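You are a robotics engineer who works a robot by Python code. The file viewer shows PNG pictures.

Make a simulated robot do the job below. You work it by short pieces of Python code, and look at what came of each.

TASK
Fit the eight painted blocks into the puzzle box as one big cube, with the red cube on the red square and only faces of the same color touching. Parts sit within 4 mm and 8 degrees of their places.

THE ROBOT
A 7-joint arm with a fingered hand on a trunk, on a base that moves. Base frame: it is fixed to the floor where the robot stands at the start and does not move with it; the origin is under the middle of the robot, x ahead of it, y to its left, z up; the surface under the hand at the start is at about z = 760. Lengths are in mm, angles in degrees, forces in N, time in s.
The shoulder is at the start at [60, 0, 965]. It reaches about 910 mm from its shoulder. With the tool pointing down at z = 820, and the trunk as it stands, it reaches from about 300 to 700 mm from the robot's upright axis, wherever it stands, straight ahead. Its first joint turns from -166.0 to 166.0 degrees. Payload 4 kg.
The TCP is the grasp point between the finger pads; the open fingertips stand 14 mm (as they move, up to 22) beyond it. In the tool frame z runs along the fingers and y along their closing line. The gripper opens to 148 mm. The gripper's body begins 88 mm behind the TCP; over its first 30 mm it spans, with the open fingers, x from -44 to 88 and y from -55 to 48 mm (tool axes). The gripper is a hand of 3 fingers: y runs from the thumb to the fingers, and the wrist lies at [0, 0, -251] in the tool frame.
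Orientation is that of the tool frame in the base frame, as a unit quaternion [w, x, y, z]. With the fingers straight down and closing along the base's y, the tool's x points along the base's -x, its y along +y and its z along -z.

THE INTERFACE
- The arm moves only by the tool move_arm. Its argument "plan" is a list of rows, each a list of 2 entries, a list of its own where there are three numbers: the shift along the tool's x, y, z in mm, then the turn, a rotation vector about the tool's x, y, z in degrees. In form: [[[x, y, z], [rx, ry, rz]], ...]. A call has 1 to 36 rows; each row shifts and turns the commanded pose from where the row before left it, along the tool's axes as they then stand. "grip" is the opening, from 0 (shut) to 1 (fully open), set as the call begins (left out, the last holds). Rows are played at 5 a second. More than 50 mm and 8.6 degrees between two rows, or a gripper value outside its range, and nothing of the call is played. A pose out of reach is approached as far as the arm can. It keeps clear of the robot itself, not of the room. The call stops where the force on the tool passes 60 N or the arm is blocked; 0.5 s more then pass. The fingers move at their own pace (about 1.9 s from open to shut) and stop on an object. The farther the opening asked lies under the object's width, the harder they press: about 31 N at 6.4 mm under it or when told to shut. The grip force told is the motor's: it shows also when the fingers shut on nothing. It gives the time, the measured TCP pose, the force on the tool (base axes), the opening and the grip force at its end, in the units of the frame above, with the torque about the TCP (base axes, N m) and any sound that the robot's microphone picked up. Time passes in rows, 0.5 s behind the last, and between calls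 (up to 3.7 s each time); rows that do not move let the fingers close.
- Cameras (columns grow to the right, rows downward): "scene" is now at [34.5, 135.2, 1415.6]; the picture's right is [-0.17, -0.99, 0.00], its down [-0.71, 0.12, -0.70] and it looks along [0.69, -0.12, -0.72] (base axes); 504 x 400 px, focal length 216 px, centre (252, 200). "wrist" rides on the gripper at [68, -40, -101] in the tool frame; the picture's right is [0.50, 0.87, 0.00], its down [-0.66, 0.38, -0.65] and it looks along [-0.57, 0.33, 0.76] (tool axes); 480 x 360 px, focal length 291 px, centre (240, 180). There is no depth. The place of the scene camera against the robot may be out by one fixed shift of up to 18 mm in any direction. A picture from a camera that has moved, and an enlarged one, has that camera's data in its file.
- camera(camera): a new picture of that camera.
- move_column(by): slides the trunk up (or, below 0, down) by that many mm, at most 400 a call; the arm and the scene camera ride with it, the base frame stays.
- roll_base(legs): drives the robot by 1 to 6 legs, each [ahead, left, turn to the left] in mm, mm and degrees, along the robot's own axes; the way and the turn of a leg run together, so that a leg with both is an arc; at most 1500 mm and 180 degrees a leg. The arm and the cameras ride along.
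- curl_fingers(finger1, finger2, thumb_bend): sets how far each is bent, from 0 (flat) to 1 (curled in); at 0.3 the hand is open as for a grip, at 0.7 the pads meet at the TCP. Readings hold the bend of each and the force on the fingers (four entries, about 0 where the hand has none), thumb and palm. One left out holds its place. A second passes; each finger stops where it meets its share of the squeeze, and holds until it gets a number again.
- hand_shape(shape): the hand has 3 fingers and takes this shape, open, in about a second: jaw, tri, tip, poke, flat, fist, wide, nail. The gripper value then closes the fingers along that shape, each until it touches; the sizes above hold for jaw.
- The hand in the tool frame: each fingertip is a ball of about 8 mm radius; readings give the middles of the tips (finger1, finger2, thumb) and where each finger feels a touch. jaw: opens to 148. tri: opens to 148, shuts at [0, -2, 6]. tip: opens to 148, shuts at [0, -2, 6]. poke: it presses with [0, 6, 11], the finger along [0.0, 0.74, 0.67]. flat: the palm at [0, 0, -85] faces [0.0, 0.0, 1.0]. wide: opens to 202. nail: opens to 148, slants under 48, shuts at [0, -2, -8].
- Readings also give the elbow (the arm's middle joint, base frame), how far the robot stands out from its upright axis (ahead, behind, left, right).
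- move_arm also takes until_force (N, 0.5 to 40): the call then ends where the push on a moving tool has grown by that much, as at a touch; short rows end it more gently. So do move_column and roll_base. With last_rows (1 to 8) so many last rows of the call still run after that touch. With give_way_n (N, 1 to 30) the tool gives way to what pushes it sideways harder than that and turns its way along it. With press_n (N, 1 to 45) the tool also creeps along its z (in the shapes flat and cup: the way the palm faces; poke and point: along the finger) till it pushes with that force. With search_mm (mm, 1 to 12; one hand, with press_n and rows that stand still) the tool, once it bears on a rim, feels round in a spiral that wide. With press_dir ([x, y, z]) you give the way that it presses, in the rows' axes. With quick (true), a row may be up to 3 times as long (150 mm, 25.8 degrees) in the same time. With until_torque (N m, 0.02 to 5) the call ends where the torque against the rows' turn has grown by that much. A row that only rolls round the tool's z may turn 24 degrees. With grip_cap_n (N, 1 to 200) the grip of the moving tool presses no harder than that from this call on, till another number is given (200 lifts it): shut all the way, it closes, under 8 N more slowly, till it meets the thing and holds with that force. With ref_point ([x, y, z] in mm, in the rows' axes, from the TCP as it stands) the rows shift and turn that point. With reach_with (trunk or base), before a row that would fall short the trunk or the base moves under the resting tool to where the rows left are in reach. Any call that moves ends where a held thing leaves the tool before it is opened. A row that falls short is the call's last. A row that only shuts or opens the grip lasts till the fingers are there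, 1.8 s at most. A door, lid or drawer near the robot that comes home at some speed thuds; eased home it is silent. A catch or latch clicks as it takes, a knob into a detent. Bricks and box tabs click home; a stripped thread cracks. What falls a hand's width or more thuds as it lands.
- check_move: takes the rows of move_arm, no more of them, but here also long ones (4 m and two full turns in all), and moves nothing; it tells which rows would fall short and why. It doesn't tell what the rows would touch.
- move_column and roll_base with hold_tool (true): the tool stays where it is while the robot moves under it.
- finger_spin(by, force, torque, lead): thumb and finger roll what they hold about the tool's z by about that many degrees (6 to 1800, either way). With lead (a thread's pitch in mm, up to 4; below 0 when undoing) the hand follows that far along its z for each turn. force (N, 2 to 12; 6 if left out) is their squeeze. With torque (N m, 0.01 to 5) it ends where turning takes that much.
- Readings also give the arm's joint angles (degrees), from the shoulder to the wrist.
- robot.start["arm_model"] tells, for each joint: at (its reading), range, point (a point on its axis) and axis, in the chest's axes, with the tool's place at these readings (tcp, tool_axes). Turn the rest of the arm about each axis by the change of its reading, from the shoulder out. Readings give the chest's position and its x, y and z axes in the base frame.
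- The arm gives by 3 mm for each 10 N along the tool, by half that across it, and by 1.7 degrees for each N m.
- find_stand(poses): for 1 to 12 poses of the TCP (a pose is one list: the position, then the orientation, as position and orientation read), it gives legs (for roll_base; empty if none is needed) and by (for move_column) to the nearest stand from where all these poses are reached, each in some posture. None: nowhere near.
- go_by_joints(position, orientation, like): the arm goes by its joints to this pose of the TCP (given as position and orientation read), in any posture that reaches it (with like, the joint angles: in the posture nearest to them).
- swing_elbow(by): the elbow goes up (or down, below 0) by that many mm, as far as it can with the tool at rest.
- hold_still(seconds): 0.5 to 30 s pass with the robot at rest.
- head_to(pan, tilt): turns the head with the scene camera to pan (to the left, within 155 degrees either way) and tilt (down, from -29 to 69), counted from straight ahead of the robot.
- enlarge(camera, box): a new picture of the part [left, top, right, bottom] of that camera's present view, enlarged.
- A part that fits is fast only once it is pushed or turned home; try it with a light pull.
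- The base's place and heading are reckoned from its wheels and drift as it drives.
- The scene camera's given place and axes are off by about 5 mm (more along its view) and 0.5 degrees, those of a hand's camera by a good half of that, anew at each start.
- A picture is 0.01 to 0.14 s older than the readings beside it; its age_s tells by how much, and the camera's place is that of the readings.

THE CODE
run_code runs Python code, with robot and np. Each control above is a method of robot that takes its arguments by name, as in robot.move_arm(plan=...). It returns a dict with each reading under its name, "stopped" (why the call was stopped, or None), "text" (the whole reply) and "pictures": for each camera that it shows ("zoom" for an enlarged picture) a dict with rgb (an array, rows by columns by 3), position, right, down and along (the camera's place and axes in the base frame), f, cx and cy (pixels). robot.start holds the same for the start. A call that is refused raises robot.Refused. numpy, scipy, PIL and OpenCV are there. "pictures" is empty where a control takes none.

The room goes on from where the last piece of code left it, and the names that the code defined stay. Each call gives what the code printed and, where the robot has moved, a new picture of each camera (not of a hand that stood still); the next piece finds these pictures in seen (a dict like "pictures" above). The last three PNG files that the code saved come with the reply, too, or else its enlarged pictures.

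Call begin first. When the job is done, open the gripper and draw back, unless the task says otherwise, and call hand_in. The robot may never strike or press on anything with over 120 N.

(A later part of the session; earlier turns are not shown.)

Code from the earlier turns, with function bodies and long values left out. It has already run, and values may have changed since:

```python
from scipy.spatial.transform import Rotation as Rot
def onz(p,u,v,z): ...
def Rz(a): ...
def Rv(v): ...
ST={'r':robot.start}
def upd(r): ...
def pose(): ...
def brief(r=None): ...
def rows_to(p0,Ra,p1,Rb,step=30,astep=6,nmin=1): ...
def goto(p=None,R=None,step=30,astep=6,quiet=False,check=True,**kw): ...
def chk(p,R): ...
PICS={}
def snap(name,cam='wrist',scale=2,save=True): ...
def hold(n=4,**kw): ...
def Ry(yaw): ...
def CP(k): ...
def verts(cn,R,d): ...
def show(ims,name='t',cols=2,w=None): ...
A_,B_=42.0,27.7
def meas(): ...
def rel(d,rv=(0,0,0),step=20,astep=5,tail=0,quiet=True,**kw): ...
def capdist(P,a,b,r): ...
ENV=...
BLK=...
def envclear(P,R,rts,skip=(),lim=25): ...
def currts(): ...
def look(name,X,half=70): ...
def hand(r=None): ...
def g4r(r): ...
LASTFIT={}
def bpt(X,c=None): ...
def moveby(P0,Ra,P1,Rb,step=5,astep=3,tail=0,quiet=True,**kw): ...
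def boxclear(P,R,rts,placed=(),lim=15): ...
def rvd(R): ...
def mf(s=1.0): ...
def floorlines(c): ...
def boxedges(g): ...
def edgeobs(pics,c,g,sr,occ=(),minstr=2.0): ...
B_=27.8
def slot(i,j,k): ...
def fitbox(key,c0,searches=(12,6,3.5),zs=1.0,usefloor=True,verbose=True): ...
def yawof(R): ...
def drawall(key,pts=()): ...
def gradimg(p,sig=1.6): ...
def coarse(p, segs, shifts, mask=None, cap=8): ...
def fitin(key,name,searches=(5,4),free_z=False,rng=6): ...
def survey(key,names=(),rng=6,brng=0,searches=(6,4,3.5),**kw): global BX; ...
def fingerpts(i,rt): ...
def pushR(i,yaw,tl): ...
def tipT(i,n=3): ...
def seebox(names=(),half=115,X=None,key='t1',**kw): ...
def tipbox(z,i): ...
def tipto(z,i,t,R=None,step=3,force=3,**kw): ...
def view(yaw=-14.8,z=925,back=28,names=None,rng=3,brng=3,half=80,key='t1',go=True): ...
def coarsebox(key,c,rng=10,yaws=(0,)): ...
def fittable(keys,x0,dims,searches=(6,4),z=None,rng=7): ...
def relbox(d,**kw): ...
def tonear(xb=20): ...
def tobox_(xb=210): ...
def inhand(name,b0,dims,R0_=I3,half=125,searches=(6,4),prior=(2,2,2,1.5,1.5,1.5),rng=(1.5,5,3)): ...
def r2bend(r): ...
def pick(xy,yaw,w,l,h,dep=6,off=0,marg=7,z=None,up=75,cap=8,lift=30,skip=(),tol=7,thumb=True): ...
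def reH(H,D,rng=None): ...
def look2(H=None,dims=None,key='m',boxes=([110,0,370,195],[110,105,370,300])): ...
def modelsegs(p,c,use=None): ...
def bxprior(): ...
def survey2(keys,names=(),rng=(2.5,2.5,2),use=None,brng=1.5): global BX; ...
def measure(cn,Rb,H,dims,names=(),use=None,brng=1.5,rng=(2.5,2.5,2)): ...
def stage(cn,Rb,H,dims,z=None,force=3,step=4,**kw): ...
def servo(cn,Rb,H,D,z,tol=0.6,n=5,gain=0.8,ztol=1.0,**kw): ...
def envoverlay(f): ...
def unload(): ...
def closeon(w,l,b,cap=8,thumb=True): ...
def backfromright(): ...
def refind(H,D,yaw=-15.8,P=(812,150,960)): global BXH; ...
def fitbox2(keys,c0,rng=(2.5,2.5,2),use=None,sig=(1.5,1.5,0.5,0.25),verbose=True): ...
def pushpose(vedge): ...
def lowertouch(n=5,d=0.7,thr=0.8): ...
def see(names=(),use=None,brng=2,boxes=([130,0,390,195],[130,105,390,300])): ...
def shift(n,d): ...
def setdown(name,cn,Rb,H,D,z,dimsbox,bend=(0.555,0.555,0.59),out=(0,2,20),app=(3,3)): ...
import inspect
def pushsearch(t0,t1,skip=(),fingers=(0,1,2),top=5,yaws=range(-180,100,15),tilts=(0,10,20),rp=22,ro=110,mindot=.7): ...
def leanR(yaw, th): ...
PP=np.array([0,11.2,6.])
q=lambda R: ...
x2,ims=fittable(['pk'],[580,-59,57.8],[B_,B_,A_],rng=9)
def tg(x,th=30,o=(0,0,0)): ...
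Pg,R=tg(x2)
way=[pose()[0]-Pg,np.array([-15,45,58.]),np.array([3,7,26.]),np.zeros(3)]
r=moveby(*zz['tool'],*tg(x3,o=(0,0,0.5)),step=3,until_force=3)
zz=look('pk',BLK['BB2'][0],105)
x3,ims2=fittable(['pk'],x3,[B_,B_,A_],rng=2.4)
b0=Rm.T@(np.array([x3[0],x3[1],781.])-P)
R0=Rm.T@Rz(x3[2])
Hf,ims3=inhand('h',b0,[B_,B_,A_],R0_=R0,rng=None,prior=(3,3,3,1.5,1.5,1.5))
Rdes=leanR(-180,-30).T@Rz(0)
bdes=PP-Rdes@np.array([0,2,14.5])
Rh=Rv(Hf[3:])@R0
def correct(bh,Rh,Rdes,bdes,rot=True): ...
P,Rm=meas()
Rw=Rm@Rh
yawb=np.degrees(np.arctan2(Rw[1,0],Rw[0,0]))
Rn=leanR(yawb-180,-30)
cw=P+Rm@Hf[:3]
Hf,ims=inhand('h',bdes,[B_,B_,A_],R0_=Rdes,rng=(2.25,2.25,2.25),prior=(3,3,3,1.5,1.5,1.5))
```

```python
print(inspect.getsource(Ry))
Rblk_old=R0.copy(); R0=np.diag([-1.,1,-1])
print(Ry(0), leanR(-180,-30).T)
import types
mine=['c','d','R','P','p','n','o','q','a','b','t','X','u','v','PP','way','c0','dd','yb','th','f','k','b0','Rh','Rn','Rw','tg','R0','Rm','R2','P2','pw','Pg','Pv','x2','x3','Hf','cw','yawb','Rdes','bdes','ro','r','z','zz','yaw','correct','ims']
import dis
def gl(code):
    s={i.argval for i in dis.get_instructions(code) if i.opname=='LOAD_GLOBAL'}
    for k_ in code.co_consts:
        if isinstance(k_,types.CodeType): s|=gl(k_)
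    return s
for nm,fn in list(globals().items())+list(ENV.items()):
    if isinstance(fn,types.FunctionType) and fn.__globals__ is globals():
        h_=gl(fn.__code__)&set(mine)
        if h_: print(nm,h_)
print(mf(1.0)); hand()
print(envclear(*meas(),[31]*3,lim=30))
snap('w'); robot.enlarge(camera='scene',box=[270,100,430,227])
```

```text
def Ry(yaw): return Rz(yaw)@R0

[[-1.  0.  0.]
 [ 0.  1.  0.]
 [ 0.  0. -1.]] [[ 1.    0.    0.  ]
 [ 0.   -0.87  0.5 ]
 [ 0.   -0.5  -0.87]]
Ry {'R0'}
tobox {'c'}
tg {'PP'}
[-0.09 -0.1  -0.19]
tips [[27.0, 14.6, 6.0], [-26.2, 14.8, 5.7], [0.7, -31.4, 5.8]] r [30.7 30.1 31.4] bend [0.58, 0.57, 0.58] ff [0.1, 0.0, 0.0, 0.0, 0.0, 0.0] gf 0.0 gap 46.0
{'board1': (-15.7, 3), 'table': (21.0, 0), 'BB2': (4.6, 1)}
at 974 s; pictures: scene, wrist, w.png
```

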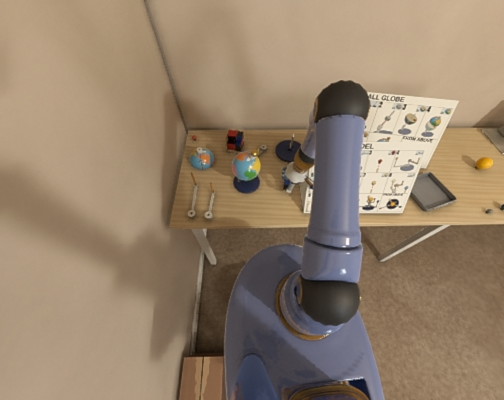

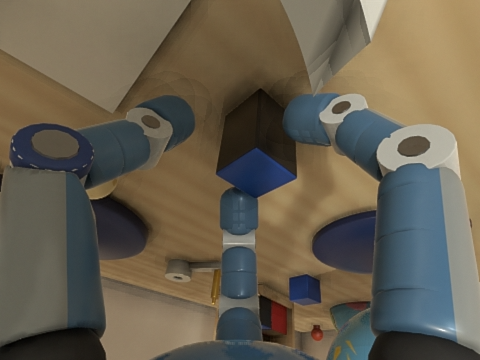

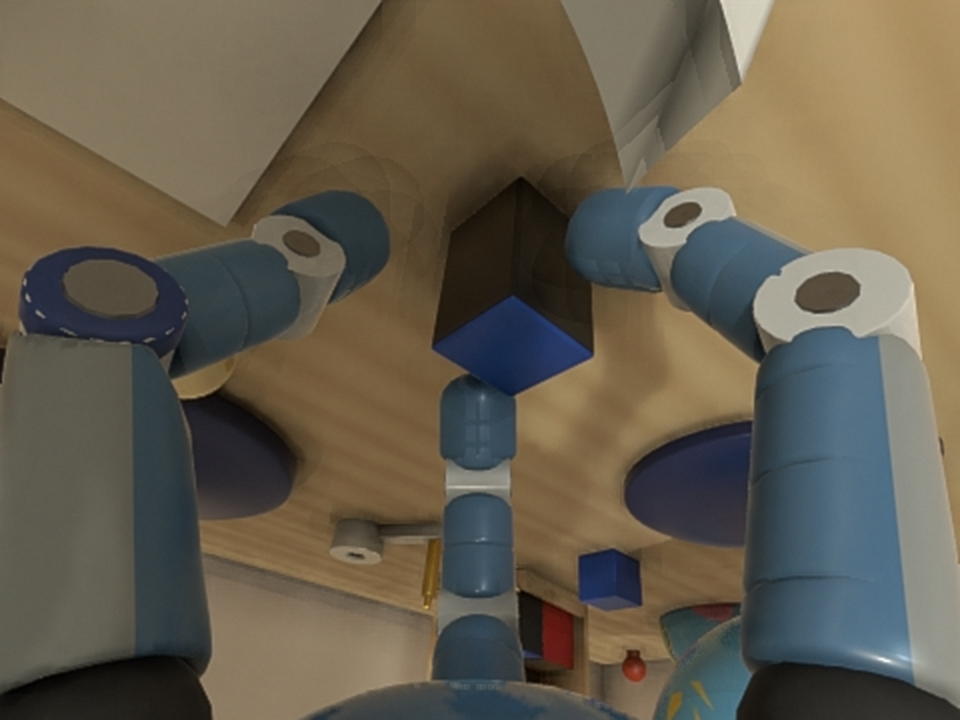

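```python
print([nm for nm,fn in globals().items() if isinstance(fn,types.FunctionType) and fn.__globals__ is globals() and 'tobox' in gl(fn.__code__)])
zz=look('pk',BLK['BB2'][0],105)
best=None
for y0 in (30,45,60,75,90,105):
    x_,im_=fittable(['pk'],[578,-66,y0],[B_,B_,A_],rng=7,z=759)
    if best is None or LASTFIT['score']>best[0]: best=(LASTFIT['score'],x_,im_)
x4=best[1]; print(x4); show(best[2])
BLK['BB2']=(np.array([x4[0],x4[1],780.]),Rz(x4[2]),[B_,B_,A_])
Pn,Rn_=meas(); Pg,Rg=tg([578.5,-66,59.9])
for t_ in np.linspace(0,1,11):
    Rt=Rv(rvd(Rg@Rn_.T)*t_)@Rn_; print(round(t_,1),envclear(Pn+(Pg-Pn)*t_,Rt,[31]*3,lim=25),envclear(Pn+(Pg-Pn)*t_+[0,5,15],Rt,[31]*3,lim=25))
```

```text
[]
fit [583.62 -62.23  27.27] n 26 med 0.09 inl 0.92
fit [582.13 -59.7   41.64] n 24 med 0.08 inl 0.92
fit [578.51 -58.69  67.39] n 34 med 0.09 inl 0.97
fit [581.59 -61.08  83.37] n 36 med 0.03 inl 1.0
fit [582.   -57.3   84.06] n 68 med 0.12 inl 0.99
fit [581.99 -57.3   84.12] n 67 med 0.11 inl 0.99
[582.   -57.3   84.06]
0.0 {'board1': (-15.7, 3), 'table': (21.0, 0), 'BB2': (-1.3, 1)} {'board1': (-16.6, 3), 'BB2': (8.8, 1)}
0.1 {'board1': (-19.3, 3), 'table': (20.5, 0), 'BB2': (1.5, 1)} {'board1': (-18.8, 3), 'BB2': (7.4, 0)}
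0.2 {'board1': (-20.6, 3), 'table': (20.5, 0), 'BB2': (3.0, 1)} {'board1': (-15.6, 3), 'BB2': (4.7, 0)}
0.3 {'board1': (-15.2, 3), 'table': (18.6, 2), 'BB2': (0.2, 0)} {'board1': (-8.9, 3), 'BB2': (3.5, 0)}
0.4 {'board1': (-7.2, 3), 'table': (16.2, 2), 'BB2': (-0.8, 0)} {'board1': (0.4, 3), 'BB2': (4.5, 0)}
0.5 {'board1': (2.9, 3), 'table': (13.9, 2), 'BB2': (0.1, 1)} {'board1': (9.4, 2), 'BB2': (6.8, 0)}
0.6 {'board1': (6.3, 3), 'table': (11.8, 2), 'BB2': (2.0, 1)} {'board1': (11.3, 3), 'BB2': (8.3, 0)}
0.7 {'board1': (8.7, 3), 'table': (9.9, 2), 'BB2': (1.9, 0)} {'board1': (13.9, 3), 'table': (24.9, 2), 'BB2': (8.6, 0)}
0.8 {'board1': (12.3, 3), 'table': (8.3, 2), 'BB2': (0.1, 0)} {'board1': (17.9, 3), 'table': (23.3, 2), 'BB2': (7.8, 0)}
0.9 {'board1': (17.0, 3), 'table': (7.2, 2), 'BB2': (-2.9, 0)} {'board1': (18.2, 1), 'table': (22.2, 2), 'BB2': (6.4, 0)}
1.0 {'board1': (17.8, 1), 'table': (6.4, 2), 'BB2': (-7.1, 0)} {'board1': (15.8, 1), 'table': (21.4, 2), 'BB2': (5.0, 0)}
at 975 s; pictures: scene, wrist, t.png
```

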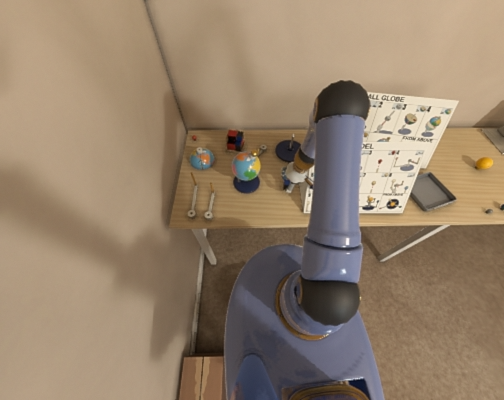

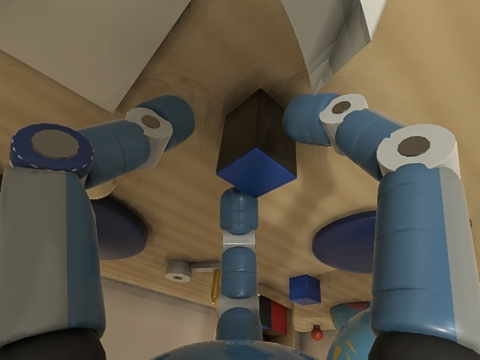

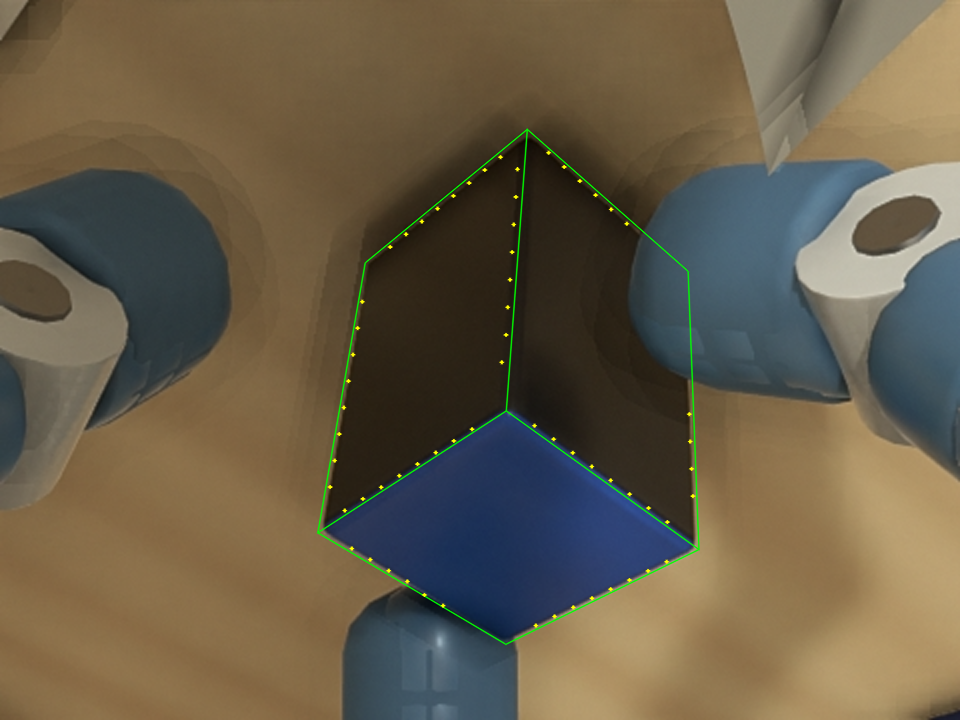

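```python
for o_ in ([0,7,1],[0,14,3],[0,20,14],[0,24,26],[0,60,35],[-10,85,45]):
    print(o_,envclear(Pn+o_,Rn_,[38]*3,lim=25))
hold(4,grip=g4r(38))
r=rel([0,14,3],step=2,until_force=2.5); brief()
if not r['stopped']:
    r=rel([0,10,24],step=3,until_force=2.5); brief()
if not r['stopped']:
    r=rel([-10,60,18],step=6,until_force=2.5); brief()
```

```text
[0, 7, 1] {'board1': (-9.6, 3), 'table': (20.7, 0), 'BB2': (5.4, 1)}
[0, 14, 3] {'board1': (-5.6, 3), 'table': (22.7, 0), 'BB2': (10.0, 1)}
[0, 20, 14] {'board1': (-3.2, 3), 'BB2': (8.1, 2)}
[0, 24, 26] {'board1': (-0.6, 3), 'BB2': (13.3, 2)}
[0, 60, 35] {'BB2': (19.3, 2)}
[-10, 85, 45] {'globe': (8.3, 1)}
t 978.7 stop None p [576.7, -54.1, 803.0] y [-0.13  0.99  0.04] z [ 0.23  0.07 -0.97] F [0.5, -0.1, -0.3] gap 59.8 gf 0.0 J [5.4, 49.7, -5.9, 106.0, -138.5, -15.6, 35.1]
t 980.9 stop None p [578.7, -44.8, 825.7] y [-0.13  0.99  0.04] z [ 0.23  0.07 -0.97] F [-0.6, -0.9, 0.0] gap 59.8 gf 0.1 J [1.9, 46.5, -8.8, 107.2, -138.8, -18.2, 37.4]
t 983.8 stop None p [569.1, 15.8, 844.1] y [-0.13  0.99  0.04] z [ 0.23  0.07 -0.97] F [-0.4, -0.1, 0.2] gap 59.8 gf 0.1 J [-8.9, 43.0, -12.3, 110.9, -137.2, -17.8, 44.0]
at 984 s; pictures: scene, wrist
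```

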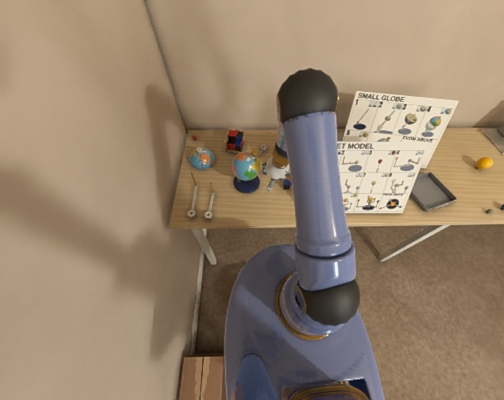

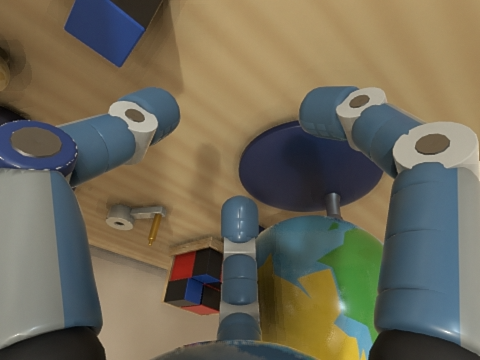

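```python
def pathclear(P1,R1,skip=(),n=12,P0_=None,Ra=None,rts=None):
    if P0_ is None: P0_,Ra=meas()
    rts=currts() if rts is None else rts; w={}
    for t_ in np.linspace(0,1,n+1)[1:]:
        for k_,v_ in envclear(P0_+(np.array(P1)-P0_)*t_,Rv(rvd(R1@Ra.T)*t_)@Ra,rts,skip=skip,lim=40).items():
            if k_ not in w or v_[0]<w[k_][0]: w[k_]=(*v_,round(t_,2))
    return w
def safego(P1,R1=None,minc=10,maxrot=15,skip=(),step=12,**kw):
    P0_,Ra=meas(); R1=pose()[1] if R1 is None else R1
    ang=np.linalg.norm(rvd(R1@Ra.T)); w=pathclear(P1,R1,skip)
    print('rot %.1f'%ang,w)
    assert ang<=maxrot, 'turn larger than meant'
    assert all(v_[0]>=minc for v_ in w.values()), 'too close'
    r=goto(P1,R1,step=step,**kw); assert not r['stopped']; return r
safego([520,5,850],minc=8,step=6,until_force=3)
safego([490,30,960],minc=12)
safego([470,50,1060],minc=12)
robot.enlarge(camera='scene',box=[290,80,470,223])
```

```text
rot 0.1 {'globe': (9.9, 1, np.float64(0.08)), 'BB2': (33.5, 2, np.float64(0.08)), 'board1': (36.5, 2, np.float64(1.0))}
t 987.3 stop None p [520.4, 5.5, 851.5] y [-0.13  0.99  0.04] z [ 0.23  0.07 -0.97] F [-0.8, 0.1, -0.3] gap 59.8 gf 0.1 J [-2.1, 37.0, -5.5, 122.0, -136.2, -11.0, 38.8]
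rot 0.0 {'board1': (39.8, 2, np.float64(0.08))}
t 990.8 stop None p [489.0, 28.1, 959.0] y [-0.13  0.99  0.04] z [ 0.23  0.07 -0.97] F [-0.7, 0.3, -0.4] gap 59.8 gf 0.0 J [-24.8, 19.1, -26.8, 127.4, -149.8, -25.0, 57.1]
rot 0.1 {}
t 994.0 stop None p [471.5, 53.0, 1058.1] y [-0.13  0.99  0.04] z [ 0.23  0.07 -0.97] F [0.3, -0.2, 0.8] gap 59.8 gf 0.2 J [-65.9, 7.1, -64.1, 124.0, -165.0, -40.3, 75.6]
at 994 s; pictures: scene, wrist, 1297_zoom.png
```

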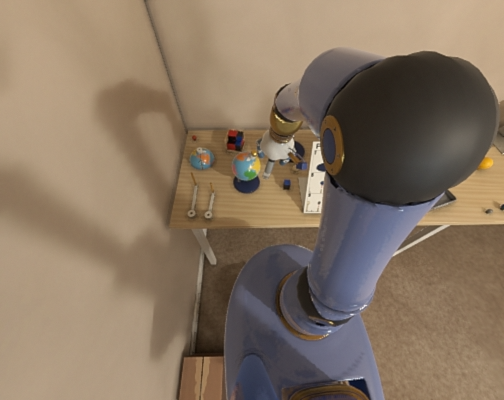

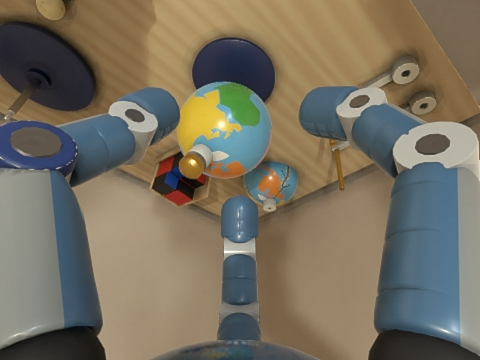

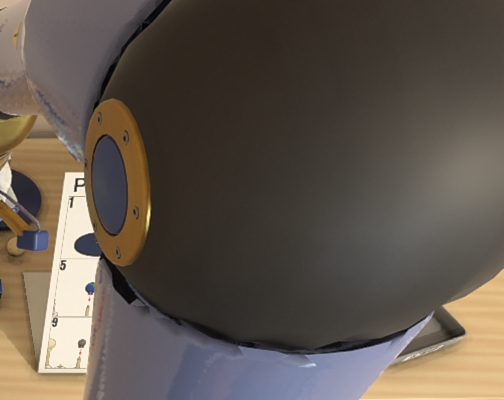

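```python
print(ST['r']['elbow'])
qq=lambda R:[float(x_) for x_ in np.roll(Rot.from_matrix(R).as_quat(),1)]
r=goto([450,130,1100],step=15); 
r=upd(robot.go_by_joints(position=[470,150,1100],orientation=qq(Ry(-60)),like=[-15,10,0,110,0,60,-40])); brief(); print(r['elbow'])
robot.enlarge(camera='scene',box=[290,80,470,223])
```

```text
[135.3, 40.4, 1465.0]
t 995.8 stop None p [449.9, 127.2, 1102.5] y [-0.13  0.99  0.04] z [ 0.23  0.07 -0.97] F [0.3, 0.1, -0.7] gap 59.9 gf 0.0 J [-103.8, 23.0, -99.7, 120.5, -148.2, -53.2, 72.2]
t 999.7 stop None p [469.4, 150.0, 1099.9] y [ 0.86  0.5  -0.  ] z [-0. -0. -1.] F [0.3, 0.1, 0.8] gap 59.7 gf 0.0 J [-35.4, 13.1, -17.5, 102.7, 4.2, 64.9, -12.9]
[177.9, 59.3, 1457.2]
at 1000 s; pictures: scene, wrist, 1301_zoom.png
```

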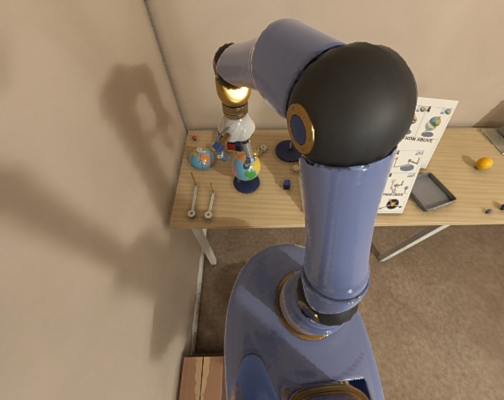

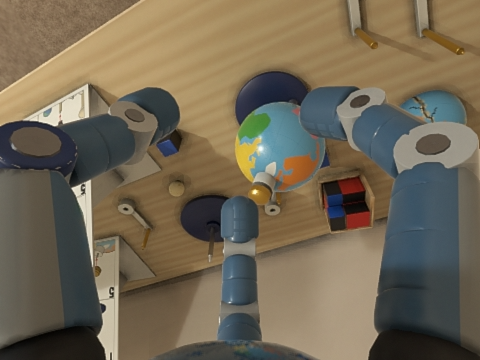

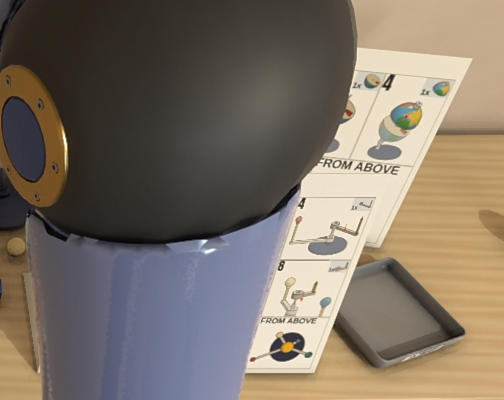

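```python
snap('ov',save=False); p_=CP('ov')
print('ball',onz(p_,176,188,772),'board corner',onz(p_,91,83,762),'foot corner',onz(p_,163,168,762), 'block top',onz(p_,166,147,802))
ENV['ball']=lambda P:capdist(P,[680,-58,772],[680,-58,772],16)
def tg(x,th=25,o=(0,0,0)):
    # x[2]: direction of lean (deg)
    R=leanR(x[2]+90-360,-th); d=-Ry(x[2]+90)[:,1]
    return np.array([x[0],x[1],759+42-6.5])+2*d-R@PP+np.array(o,float),R
xg=np.array([582,-57.3,84.1])
for th in (20,25,30):
    Pg,Rg=tg(xg,th); print(th,Pg,Rg[:,2],Rg[:,1])
    for o_ in ([0,0,0],[0,0,25],[-10,0,60],[-30,5,120],[-50,20,200],[-70,40,270]): print('   ',o_,envclear(Pg+o_,Rg,[31]*3,lim=40))
```

```text
ball [ 675.93 -117.85  772.  ] board corner [ 441.04 -101.98  762.  ] foot corner [ 628.34 -114.21  762.  ] block top [575.89 -53.35 802.  ]
20 [583.5  -42.8  796.31] [-0.04 -0.34 -0.94] [-0.1  -0.93  0.34]
    [0, 0, 0] {'globe': (20.0, 4), 'knob': (32.7, 3), 'table': (12.1, 2), 'BB2': (4.9, 1)}
    [0, 0, 25] {'globe': (26.2, 4), 'table': (37.1, 2), 'BB2': (15.8, 1)}
    [-10, 0, 60] {'globe': (35.0, 2), 'knob': (33.1, 4), 'BB2': (39.3, 2)}
    [-30, 5, 120] {}
    [-50, 20, 200] {}
    [-70, 40, 270] {}
25 [583.51 -42.69 795.2 ] [-0.04 -0.42 -0.91] [-0.09 -0.9   0.42]
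    [0, 0, 0] {'globe': (12.5, 4), 'knob': (17.0, 3), 'table': (8.7, 2), 'BB2': (4.9, 1)}
    [0, 0, 25] {'globe': (17.1, 4), 'knob': (30.9, 3), 'table': (33.7, 2), 'BB2': (16.1, 1)}
    [-10, 0, 60] {'globe': (29.8, 4), 'knob': (26.3, 4), 'BB2': (35.7, 2)}
    [-30, 5, 120] {}
    [-50, 20, 200] {}
    [-70, 40, 270] {}
30 [583.51 -42.68 794.1 ] [-0.05 -0.5  -0.87] [-0.09 -0.86  0.5 ]
    [0, 0, 0] {'globe': (5.6, 3), 'knob': (2.5, 3), 'table': (5.4, 2), 'BB2': (4.9, 1)}
    [0, 0, 25] {'globe': (8.9, 4), 'knob': (16.0, 3), 'table': (30.4, 2), 'BB2': (16.4, 1)}
    [-10, 0, 60] {'globe': (19.6, 4), 'knob': (21.7, 4), 'BB2': (32.1, 2)}
    [-30, 5, 120] {'knob': (30.3, 4)}
    [-50, 20, 200] {}
    [-70, 40, 270] {}
at 1000 s; pictures: none, as the robot has not moved
```

```python
ENV['ball']=lambda P:capdist(P,[676,-118,772],[676,-118,772],16)
for yaw in (0,20,40):
    R2=leanR(yaw,70); P2=np.array([490,30,777.])-R2@PP
    print(yaw,envclear(P2,R2,[23]*3,lim=45),envclear(P2,R2,[30]*3,lim=45),robot.find_stand(poses=[[*P2,*qq(R2)]])['text'].replace('\n',' '))
Pg,Rg=tg(xg,20)
safego([500,20,1075],Ry(-130),maxrot=75,step=20)
safego(Pg+[-70,40,270],Rg,maxrot=65,step=20)
chk(Pg,Rg)
```

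```text
0 {'globe': (40.0, 3), 'gbase': (26.6, 1), 'pin1': (30.2, 3), 'hub1': (43.7, 3), 'table': (5.1, 0)} {'globe': (40.0, 3), 'gbase': (22.8, 1), 'pin1': (30.2, 3), 'hub1': (43.7, 3), 'table': (2.5, 0)} legs: [] by: -100.0
20 {'gbase': (39.5, 1), 'table': (5.1, 0)} {'gbase': (35.8, 1), 'table': (2.5, 0)} legs: [] by: 0.0
40 {'table': (5.1, 0)} {'table': (2.5, 0)} legs: [] by: 0.0
rot 70.1 {}
t 1003.6 stop None p [500.4, 20.4, 1073.6] y [ 0.76 -0.65  0.  ] z [ 0.  0. -1.] F [1.0, 0.0, -0.7] gap 59.7 gf 0.2 J [-30.5, 17.1, -34.1, 104.8, 10.9, 61.3, 33.2]
rot 58.8 {}
t 1007.0 stop None p [513.1, -2.7, 1066.7] y [-0.1  -0.94  0.34] z [-0.03 -0.33 -0.94] F [-0.5, 0.5, 0.1] gap 59.7 gf 0.0 J [-46.5, 27.1, -48.0, 100.6, 0.6, 63.0, 97.6]
every row is in reach
fingertips at the last pose, as now bent (base frame): [[614.0, -66.0, 798.0], [548.0, -59.0, 798.0], [586.0, -9.0, 778.0]]
at 1007 s; pictures: scene, wrist
```

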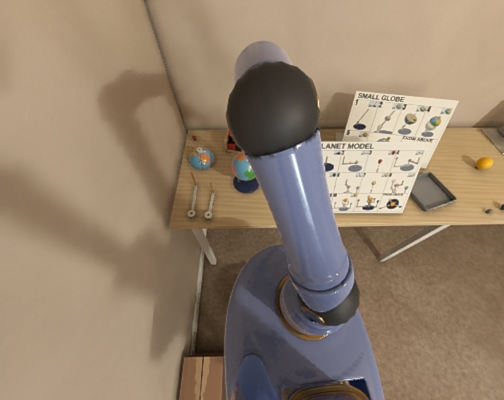

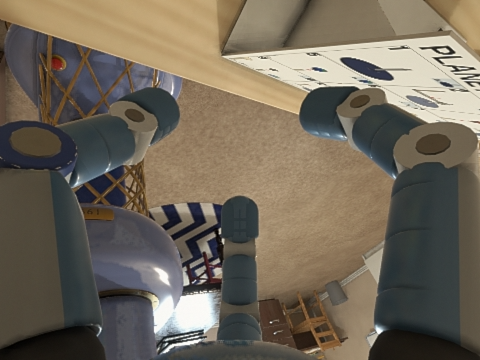

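```python
hold(3,grip=g4r(31))
safego(Pg+[-30,5,120],Rg,step=15,minc=25)
safego(Pg+[-8,0,50],Rg,step=8,minc=20,until_force=4)
zz=look('pk',BLK['BB2'][0],85)
x5,ims=fittable(['pk'],xg,[B_,B_,A_],rng=6,z=759); print(x5,LASTFIT); show(ims)
```

```text
rot 0.6 {}
t 1011.8 stop None p [553.0, -36.5, 917.6] y [-0.1  -0.93  0.34] z [-0.04 -0.34 -0.94] F [0.9, 0.2, 0.5] gap 45.7 gf 0.1 J [-32.9, 46.7, -38.8, 98.6, 10.0, 46.1, 92.3]
rot 0.3 {'knob': (31.2, 4, np.float64(0.75)), 'globe': (34.6, 2, np.float64(1.0)), 'BB2': (31.0, 2, np.float64(1.0))}
t 1016.2 stop None p [575.8, -43.1, 847.8] y [-0.1  -0.94  0.34] z [-0.04 -0.34 -0.94] F [0.7, -0.2, 0.9] gap 45.7 gf 0.1 J [-27.9, 56.5, -34.6, 92.9, 13.4, 41.3, 91.9]
fit [580.38 -59.07  82.89] n 76 med 0.12 inl 0.89
[580.38 -59.07  82.89] {'n': 76, 'inl': np.float64(0.8947368421052632), 'score': np.float64(6.697585309132576)}
at 1017 s; pictures: scene, wrist, t.png
```

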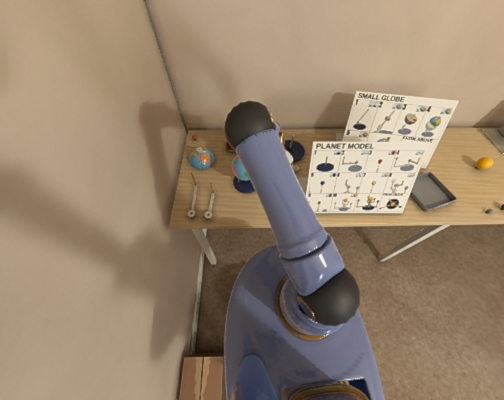

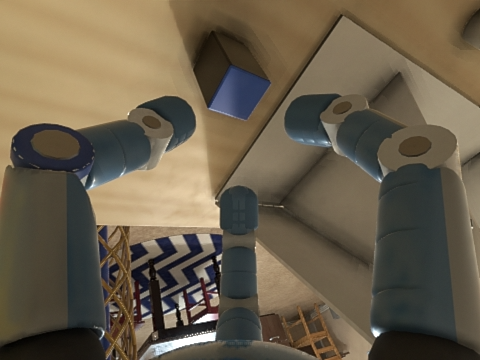

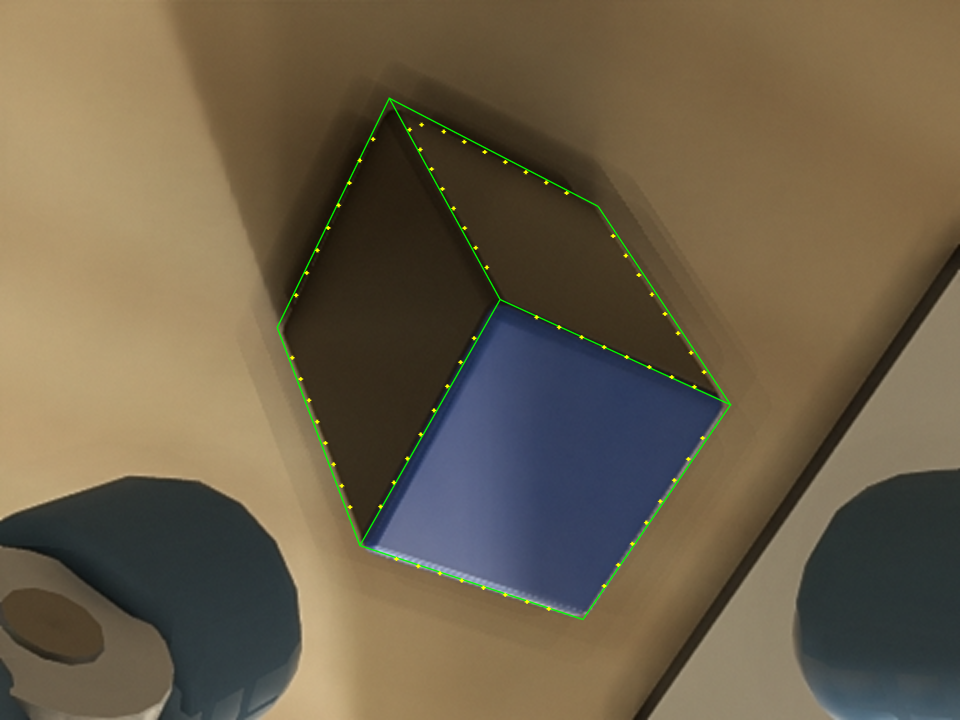

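```python
DS=[B_,B_,A_]
Rdes=leanR(90,-20).T@Rz(0); bdes=PP-Rdes@np.array([3,0,13.5]); print(Rdes,bdes)
def safeby(P0_,Ra,P1,R1,maxrot=4,maxd=60,**kw):
    ang=np.linalg.norm(rvd(R1@Ra.T)); dd_=np.array(P1)-P0_; print('by',dd_,'rot %.1f'%ang)
    assert ang<=maxrot and np.linalg.norm(dd_)<maxd
    r=moveby(P0_,Ra,P1,R1,**kw); assert not r['stopped']; return r
def freefit(cw_,Rw_,dims,rng=(2.25,2.25,2.25)):
    P_,R_=meas(); Hf_,ims_=inhand('h',R_.T@(cw_-P_),dims,R0_=R_.T@Rw_,rng=rng,prior=(3,3,3,1.5,1.5,1.5))
    P_,R2_=PICS['h']['tool']; return P_+R2_@Hf_[:3], R2_@Rv(Hf_[3:])@R_.T@Rw_, ims_
cw=np.array([x5[0],x5[1],780.]); Rw=Rz(x5[2]); tl=zz['tool']
for hgt in (17,0):
    yw=np.degrees(np.arctan2(Rw[1,0],Rw[0,0])); Rn=leanR(yw+90,-20); print(yw,envclear(cw-Rn@bdes+[0,0,hgt],Rn,[31]*3,skip=('BB2',)))
    safeby(*tl,cw-Rn@bdes+[0,0,hgt],Rn,step=3,until_force=3)
    cw,Rw,ims=freefit(cw,Rz(yw),DS); tl=PICS['h']['tool']; print(cw,rvd(Rw),'in hand err',tl[1].T@(cw-tl[0])-bdes,rvd(tl[1].T@Rw@Rdes.T))
show(ims)
```

```text
[[-0.   -1.    0.  ]
 [-0.94  0.    0.34]
 [-0.34  0.   -0.94]] [ 0.    9.4  19.71]
82.89098198684684 {}
by [  6.85   1.23 -37.35] rot 1.2
fit [ 0.23  2.8  34.2  -0.86 -0.58 -0.13] n 107 med 0.07 inl 1.0
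[580.54 -57.68 780.83] [-0.09  1.13 82.78] in hand err [ 0.23 -6.61 14.48] [-0.81 -0.56  0.08]
82.78567103256258 {'globe': (21.5, 4), 'table': (11.9, 2)}
by [  0.38   1.21 -15.87] rot 0.3
fit [-0.62  8.97 19.91  0.27 -0.22 -0.23] n 106 med 0.17 inl 1.0
[580.87 -56.94 780.37] [ 0.42 -0.   82.9 ] in hand err [-0.62 -0.43  0.19] [ 0.37 -0.09 -0.36]
at 1023 s; pictures: scene, wrist, t.png
```

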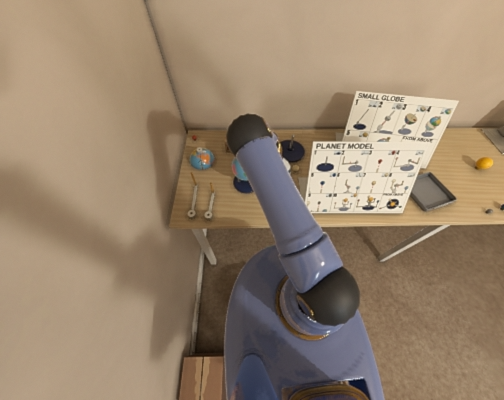

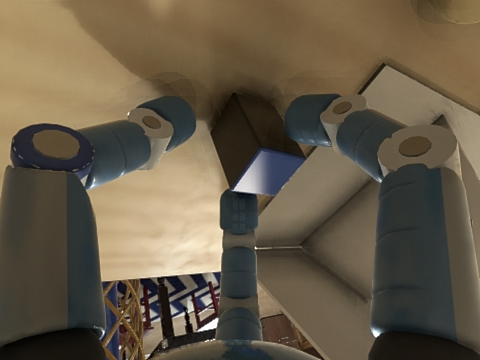

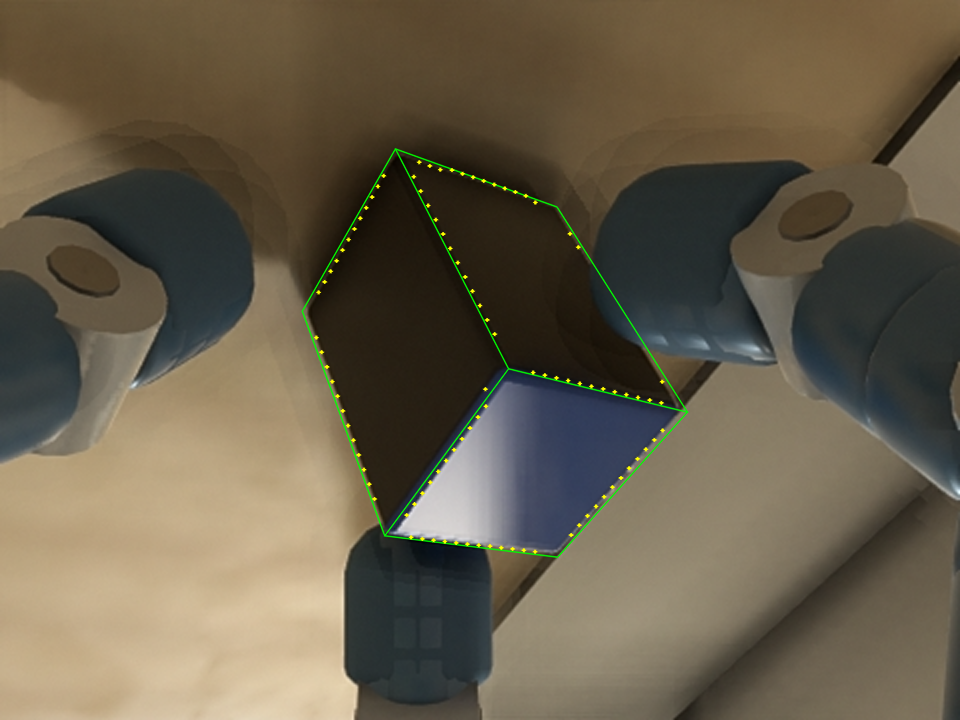

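```python
closeon(B_,B_,np.array([0,11.2,0]),8,True)
rel([0,0,25],step=5); hand()
Hs,ims=inhand('h',bdes,DS,R0_=Rdes,rng=(1.5,5,3)); Hs=np.r_[Hs[:3],rvd(Rv(Hs[3:])@Rdes)]; print(Hs[:3]-bdes,rvd(Rv(Hs[3:])@Rdes.T)); show(ims)
```

```text
tips [[20.1, 8.6, 4.9], [-20.5, 7.7, 4.9], [0.7, -17.4, 3.8]] r [21.7 21.6 17.4] bend [0.63, 0.63, 0.63] ff [4.3, 4.1, 0.1, 0.1, 0.1, 0.0] gf 5.7 gap 29.7
   touch: [[14.1, 8.8, 5.5], [-14.1, 7.9, 5.2], -]
tips [[20.1, 8.6, 5.4], [-19.1, 6.2, 4.3], [0.4, -14.2, 2.1]] r [21.7 19.6 14.2] bend [0.63, 0.64, 0.64] ff [6.9, 6.8, 0.0, 0.1, 0.3, 0.0] gf 9.1 gap 29.2
   touch: [[13.3, 8.5, 4.8], [-13.8, 6.8, 4.8], [0.5, -7.5, 4.9]]
tips [[20.1, 8.6, 5.4], [-19.1, 6.2, 4.3], [0.4, -14.2, 2.1]] r [21.7 19.6 14.2] bend [0.63, 0.64, 0.64] ff [6.7, 6.6, 0.0, 0.0, 0.5, 0.0] gf 9.3 gap 29.2
   touch: [[14.6, 8.4, 4.5], [-14.4, 7.4, 4.3], [0.6, -8.0, 4.6]]
fit [-1.14  3.81 18.78  2.95  0.71  0.38] n 76 med 0.09 inl 0.99
[-1.14 -5.59 -0.93] [2.95 0.71 0.38]
at 1033 s; pictures: scene, wrist, t.png
```

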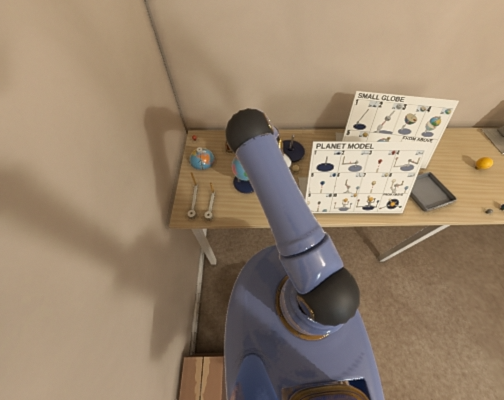

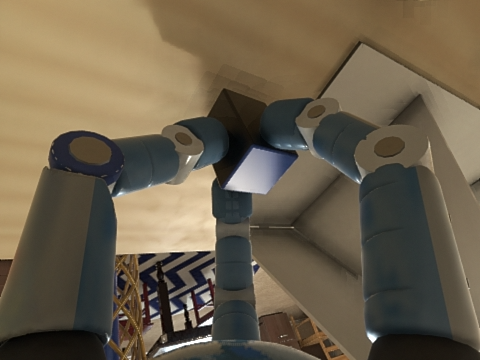

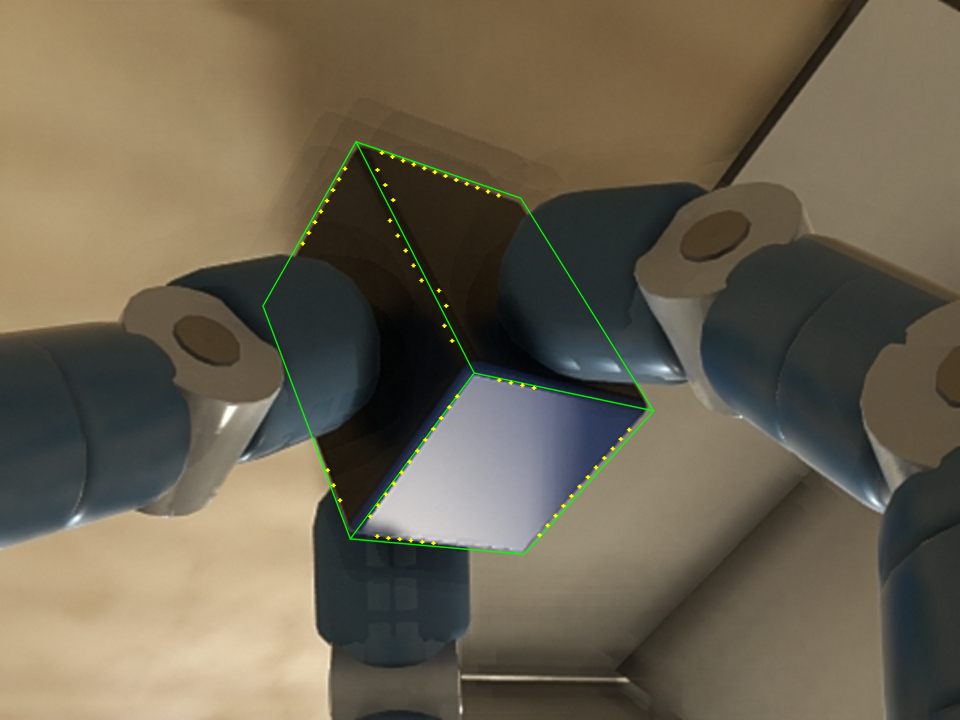

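```python
BLK.pop('BB2',None)
Rg=pose()[1]
safego(Pg+[-10,0,60],Rg,step=8,minc=18)
safego(Pg+[-30,5,120],Rg,step=12,minc=20)
safego(Pg+[-70,50,280],Rg,step=20,minc=25)
safego([490,50,1080],Ry(-130),maxrot=70,step=20)
safego([490,50,1080],Ry(-50),maxrot=85,step=20)
safego([490,50,1080],Ry(25),maxrot=85,step=20)
hand()
Hs2,ims=reH(Hs,DS); print(Hs2-Hs); Hs=Hs2
def laypose(xy,yaw,hgt,H):
    # block x (was lean direction) up, block z (blue end) toward the wrist side
    d_=Ry(yaw)[:,1]; Rb_=np.c_[[0,0,1.],np.cross(d_,[0,0,1.]),d_]; R_=Rb_@Rv(H[3:]).T
    return np.array([xy[0],xy[1],760+B_/2+hgt])-R_@H[:3],R_
for yaw in (10,25,40):
    P2,R2=laypose((500,15),yaw,0,Hs); print(yaw,np.linalg.det(R2),P2,R2[:,2],envclear(P2,R2,currts(),lim=50))
    P0_,Ra=pose(); rows=rows_to(P0_,Ra,P2+[0,0,200],R2,step=60,astep=12)+rows_to(P2+[0,0,200],R2,P2,R2,step=40,astep=12)
    print(robot.check_move(plan=rows)['text'])
show(ims)
```

```text
rot 0.1 {'globe': (29.4, 4, np.float64(0.08)), 'knob': (35.9, 4, np.float64(1.0))}
t 1035.5 stop None p [572.4, -42.9, 856.2] y [-0.12 -0.93  0.34] z [-0.04 -0.34 -0.94] F [0.2, -0.3, 0.2] gap 29.2 gf 9.0 J [-28.5, 55.9, -35.3, 93.1, 13.6, 42.6, 93.0]
rot 0.2 {'knob': (34.2, 4, np.float64(0.08))}
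t 1038.3 stop None p [554.4, -36.8, 916.4] y [-0.13 -0.93  0.34] z [-0.05 -0.34 -0.94] F [-1.0, -0.4, 0.4] gap 29.2 gf 8.7 J [-32.8, 47.1, -39.1, 98.2, 10.9, 46.5, 93.4]
rot 0.4 {}
t 1041.6 stop None p [514.5, 7.9, 1077.2] y [-0.12 -0.93  0.35] z [-0.04 -0.34 -0.94] F [0.3, -0.4, -0.6] gap 29.2 gf 8.9 J [-47.7, 27.8, -48.2, 98.1, 0.4, 66.4, 99.9]
rot 60.4 {}
t 1045.1 stop None p [485.9, 48.4, 1078.4] y [ 0.77 -0.64 -0.  ] z [ 0.    0.01 -1.  ] F [0.4, 0.3, 0.1] gap 29.2 gf 8.5 J [-34.1, 14.5, -32.8, 106.8, 9.3, 61.1, 38.3]
rot 80.2 {}
t 1049.3 stop None p [491.9, 51.8, 1080.2] y [ 0.77  0.64 -0.  ] z [-0.01  0.01 -1.  ] F [-0.3, 0.4, -0.9] gap 29.2 gf 9.1 J [-22.9, 14.1, -19.4, 105.3, 5.4, 61.7, -38.2]
rot 75.1 {}
t 1053.2 stop None p [489.2, 50.0, 1081.3] y [-0.42  0.91 -0.01] z [ 0.   -0.01 -1.  ] F [-0.9, 1.4, -0.5] gap 29.2 gf 9.3 J [-16.4, 13.1, -11.5, 105.9, 2.5, 61.2, -110.8]
tips [[20.1, 8.6, 5.4], [-19.1, 6.2, 4.3], [0.4, -14.2, 2.1]] r [21.7 19.6 14.2] bend [0.63, 0.64, 0.64] ff [6.8, 6.7, 0.1, 0.0, 0.3, 0.1] gf 9.3 gap 29.2
   touch: [[13.8, 7.7, 4.9], [-13.8, 7.7, 4.1], [-0.1, -7.2, 4.0]]
fit [-0.59  3.63 18.31 -2.49 -0.9  -0.32] n 70 med 0.07 inl 0.99
[ 0.55 -0.18 -0.48 -0.94  1.25 -3.36]
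10 0.9999999999999996 [496.72  30.55 783.7 ] [ 0.16 -0.92 -0.35] {'gbase': (28.2, 1), 'arm1': (43.8, 3), 'hub1': (37.3, 3), 'table': (-0.0, 0)}
every row is in reach
fingertips at the last pose, as now bent (base frame): [[479.0, 25.0, 774.0], [517.0, 32.0, 776.0], [499.0, 24.0, 795.0]]
25 0.9999999999999997 [492.81  29.18 783.7 ] [ 0.39 -0.85 -0.35] {'gbase': (43.4, 1), 'table': (-0.0, 0)}
every row is in reach
fingertips at the last pose, as now bent (base frame): [[477.0, 19.0, 774.0], [512.0, 35.0, 776.0], [497.0, 23.0, 795.0]]
40 0.9999999999999998 [489.38  26.83 783.7 ] [ 0.6  -0.72 -0.35] {'table': (-0.0, 0)}
every row is in reach
fingertips at the last pose, as now bent (base frame): [[477.0, 12.0, 774.0], [507.0, 38.0, 776.0], [495.0, 22.0, 795.0]]
at 1054 s; pictures: scene, wrist, t.png
```

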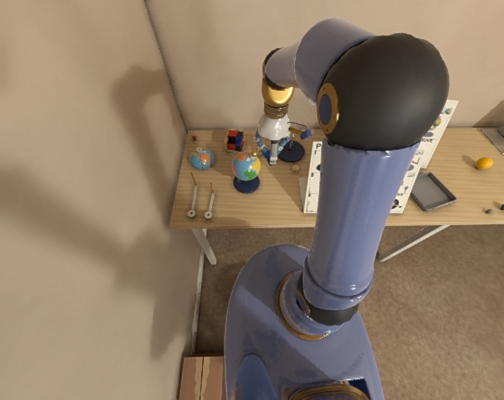

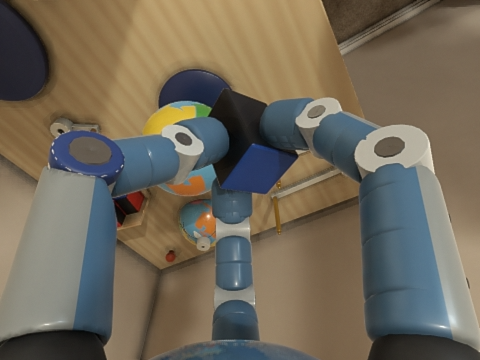

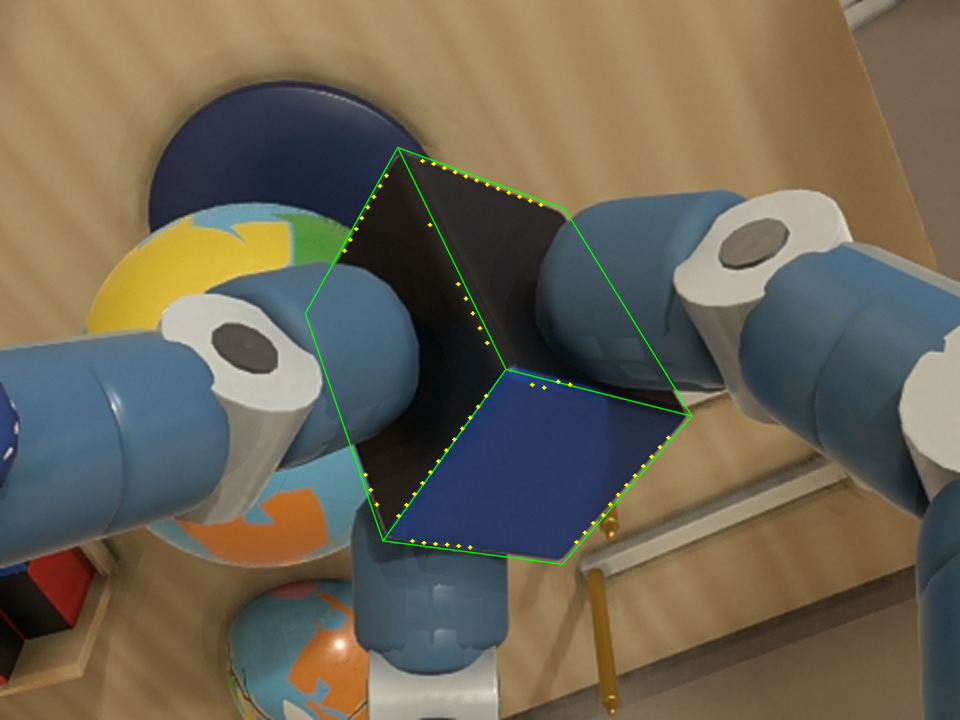

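```python
def laypose(xy,yaw,hgt,H,inc=6):
    d_=Ry(yaw)[:,1]; Rb_=np.c_[[0,0,1.],np.cross(d_,[0,0,1.]),d_]; Rb_=Rv(np.cross(d_,[0,0,1.])*inc)@Rb_; R_=Rb_@Rv(H[3:]).T
    zlow=verts(np.zeros(3),Rb_,DS)[:,2].min()
    return np.array([xy[0],xy[1],760-zlow+hgt])-R_@H[:3],R_
LAY=(505,20)
P2,R2=laypose(LAY,28,0,Hs); print(P2,R2[:,2],envclear(P2,R2,currts(),lim=50))
safego(P2+[0,0,200],R2,maxrot=70,step=15,minc=30); print(ST['r']['elbow']); hand()
safego(P2+[0,0,30],R2,step=12,minc=20); print(ST['r']['elbow']); hand()
Hs2,ims=reH(Hs,DS); print(Hs2-Hs); show(ims)
```

```text
[497.6   32.8  787.42] [ 0.42 -0.79 -0.45] {'gbase': (41.3, 1), 'table': (5.4, 0)}
rot 63.2 {}
t 1057.4 stop None p [497.5, 33.3, 987.4] y [-0.21  0.39 -0.9 ] z [ 0.42 -0.79 -0.44] F [0.0, 0.1, -1.3] gap 29.1 gf 9.0 J [-55.6, 39.2, -23.3, 121.0, -62.9, 56.9, -29.0]
[224.6, 191.9, 1376.3]
tips [[20.1, 8.6, 5.4], [-19.1, 6.2, 4.3], [0.4, -14.2, 2.1]] r [21.7 19.6 14.2] bend [0.63, 0.64, 0.64] ff [6.6, 6.6, 0.1, 0.0, 0.2, 0.1] gf 9.0 gap 29.1
   touch: [[14.2, 7.8, 5.0], [-13.0, 6.3, 3.8], -]
rot 0.4 {'table': (35.4, 0, np.float64(1.0))}
t 1061.7 stop None p [497.3, 31.2, 817.8] y [-0.21  0.39 -0.9 ] z [ 0.42 -0.79 -0.45] F [0.3, 0.5, 0.3] gap 29.1 gf 8.9 J [-53.1, 67.3, -19.3, 110.1, -64.5, 48.3, -12.3]
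[280.1, 256.0, 1232.0]
tips [[20.1, 8.6, 5.4], [-19.1, 6.2, 4.3], [0.4, -14.2, 2.1]] r [21.7 19.6 14.2] bend [0.63, 0.64, 0.64] ff [6.6, 6.6, 0.1, 0.0, 0.3, 0.1] gf 8.9 gap 29.1
   touch: [[13.9, 7.8, 4.5], [-12.5, 6.2, 4.4], -]
fit [-0.29  3.64 17.95 -1.58 -0.16  0.35] n 68 med 0.04 inl 0.99
[ 0.3   0.01 -0.35 -1.26  0.49 -1.6 ]
at 1062 s; pictures: scene, wrist, t.png
```

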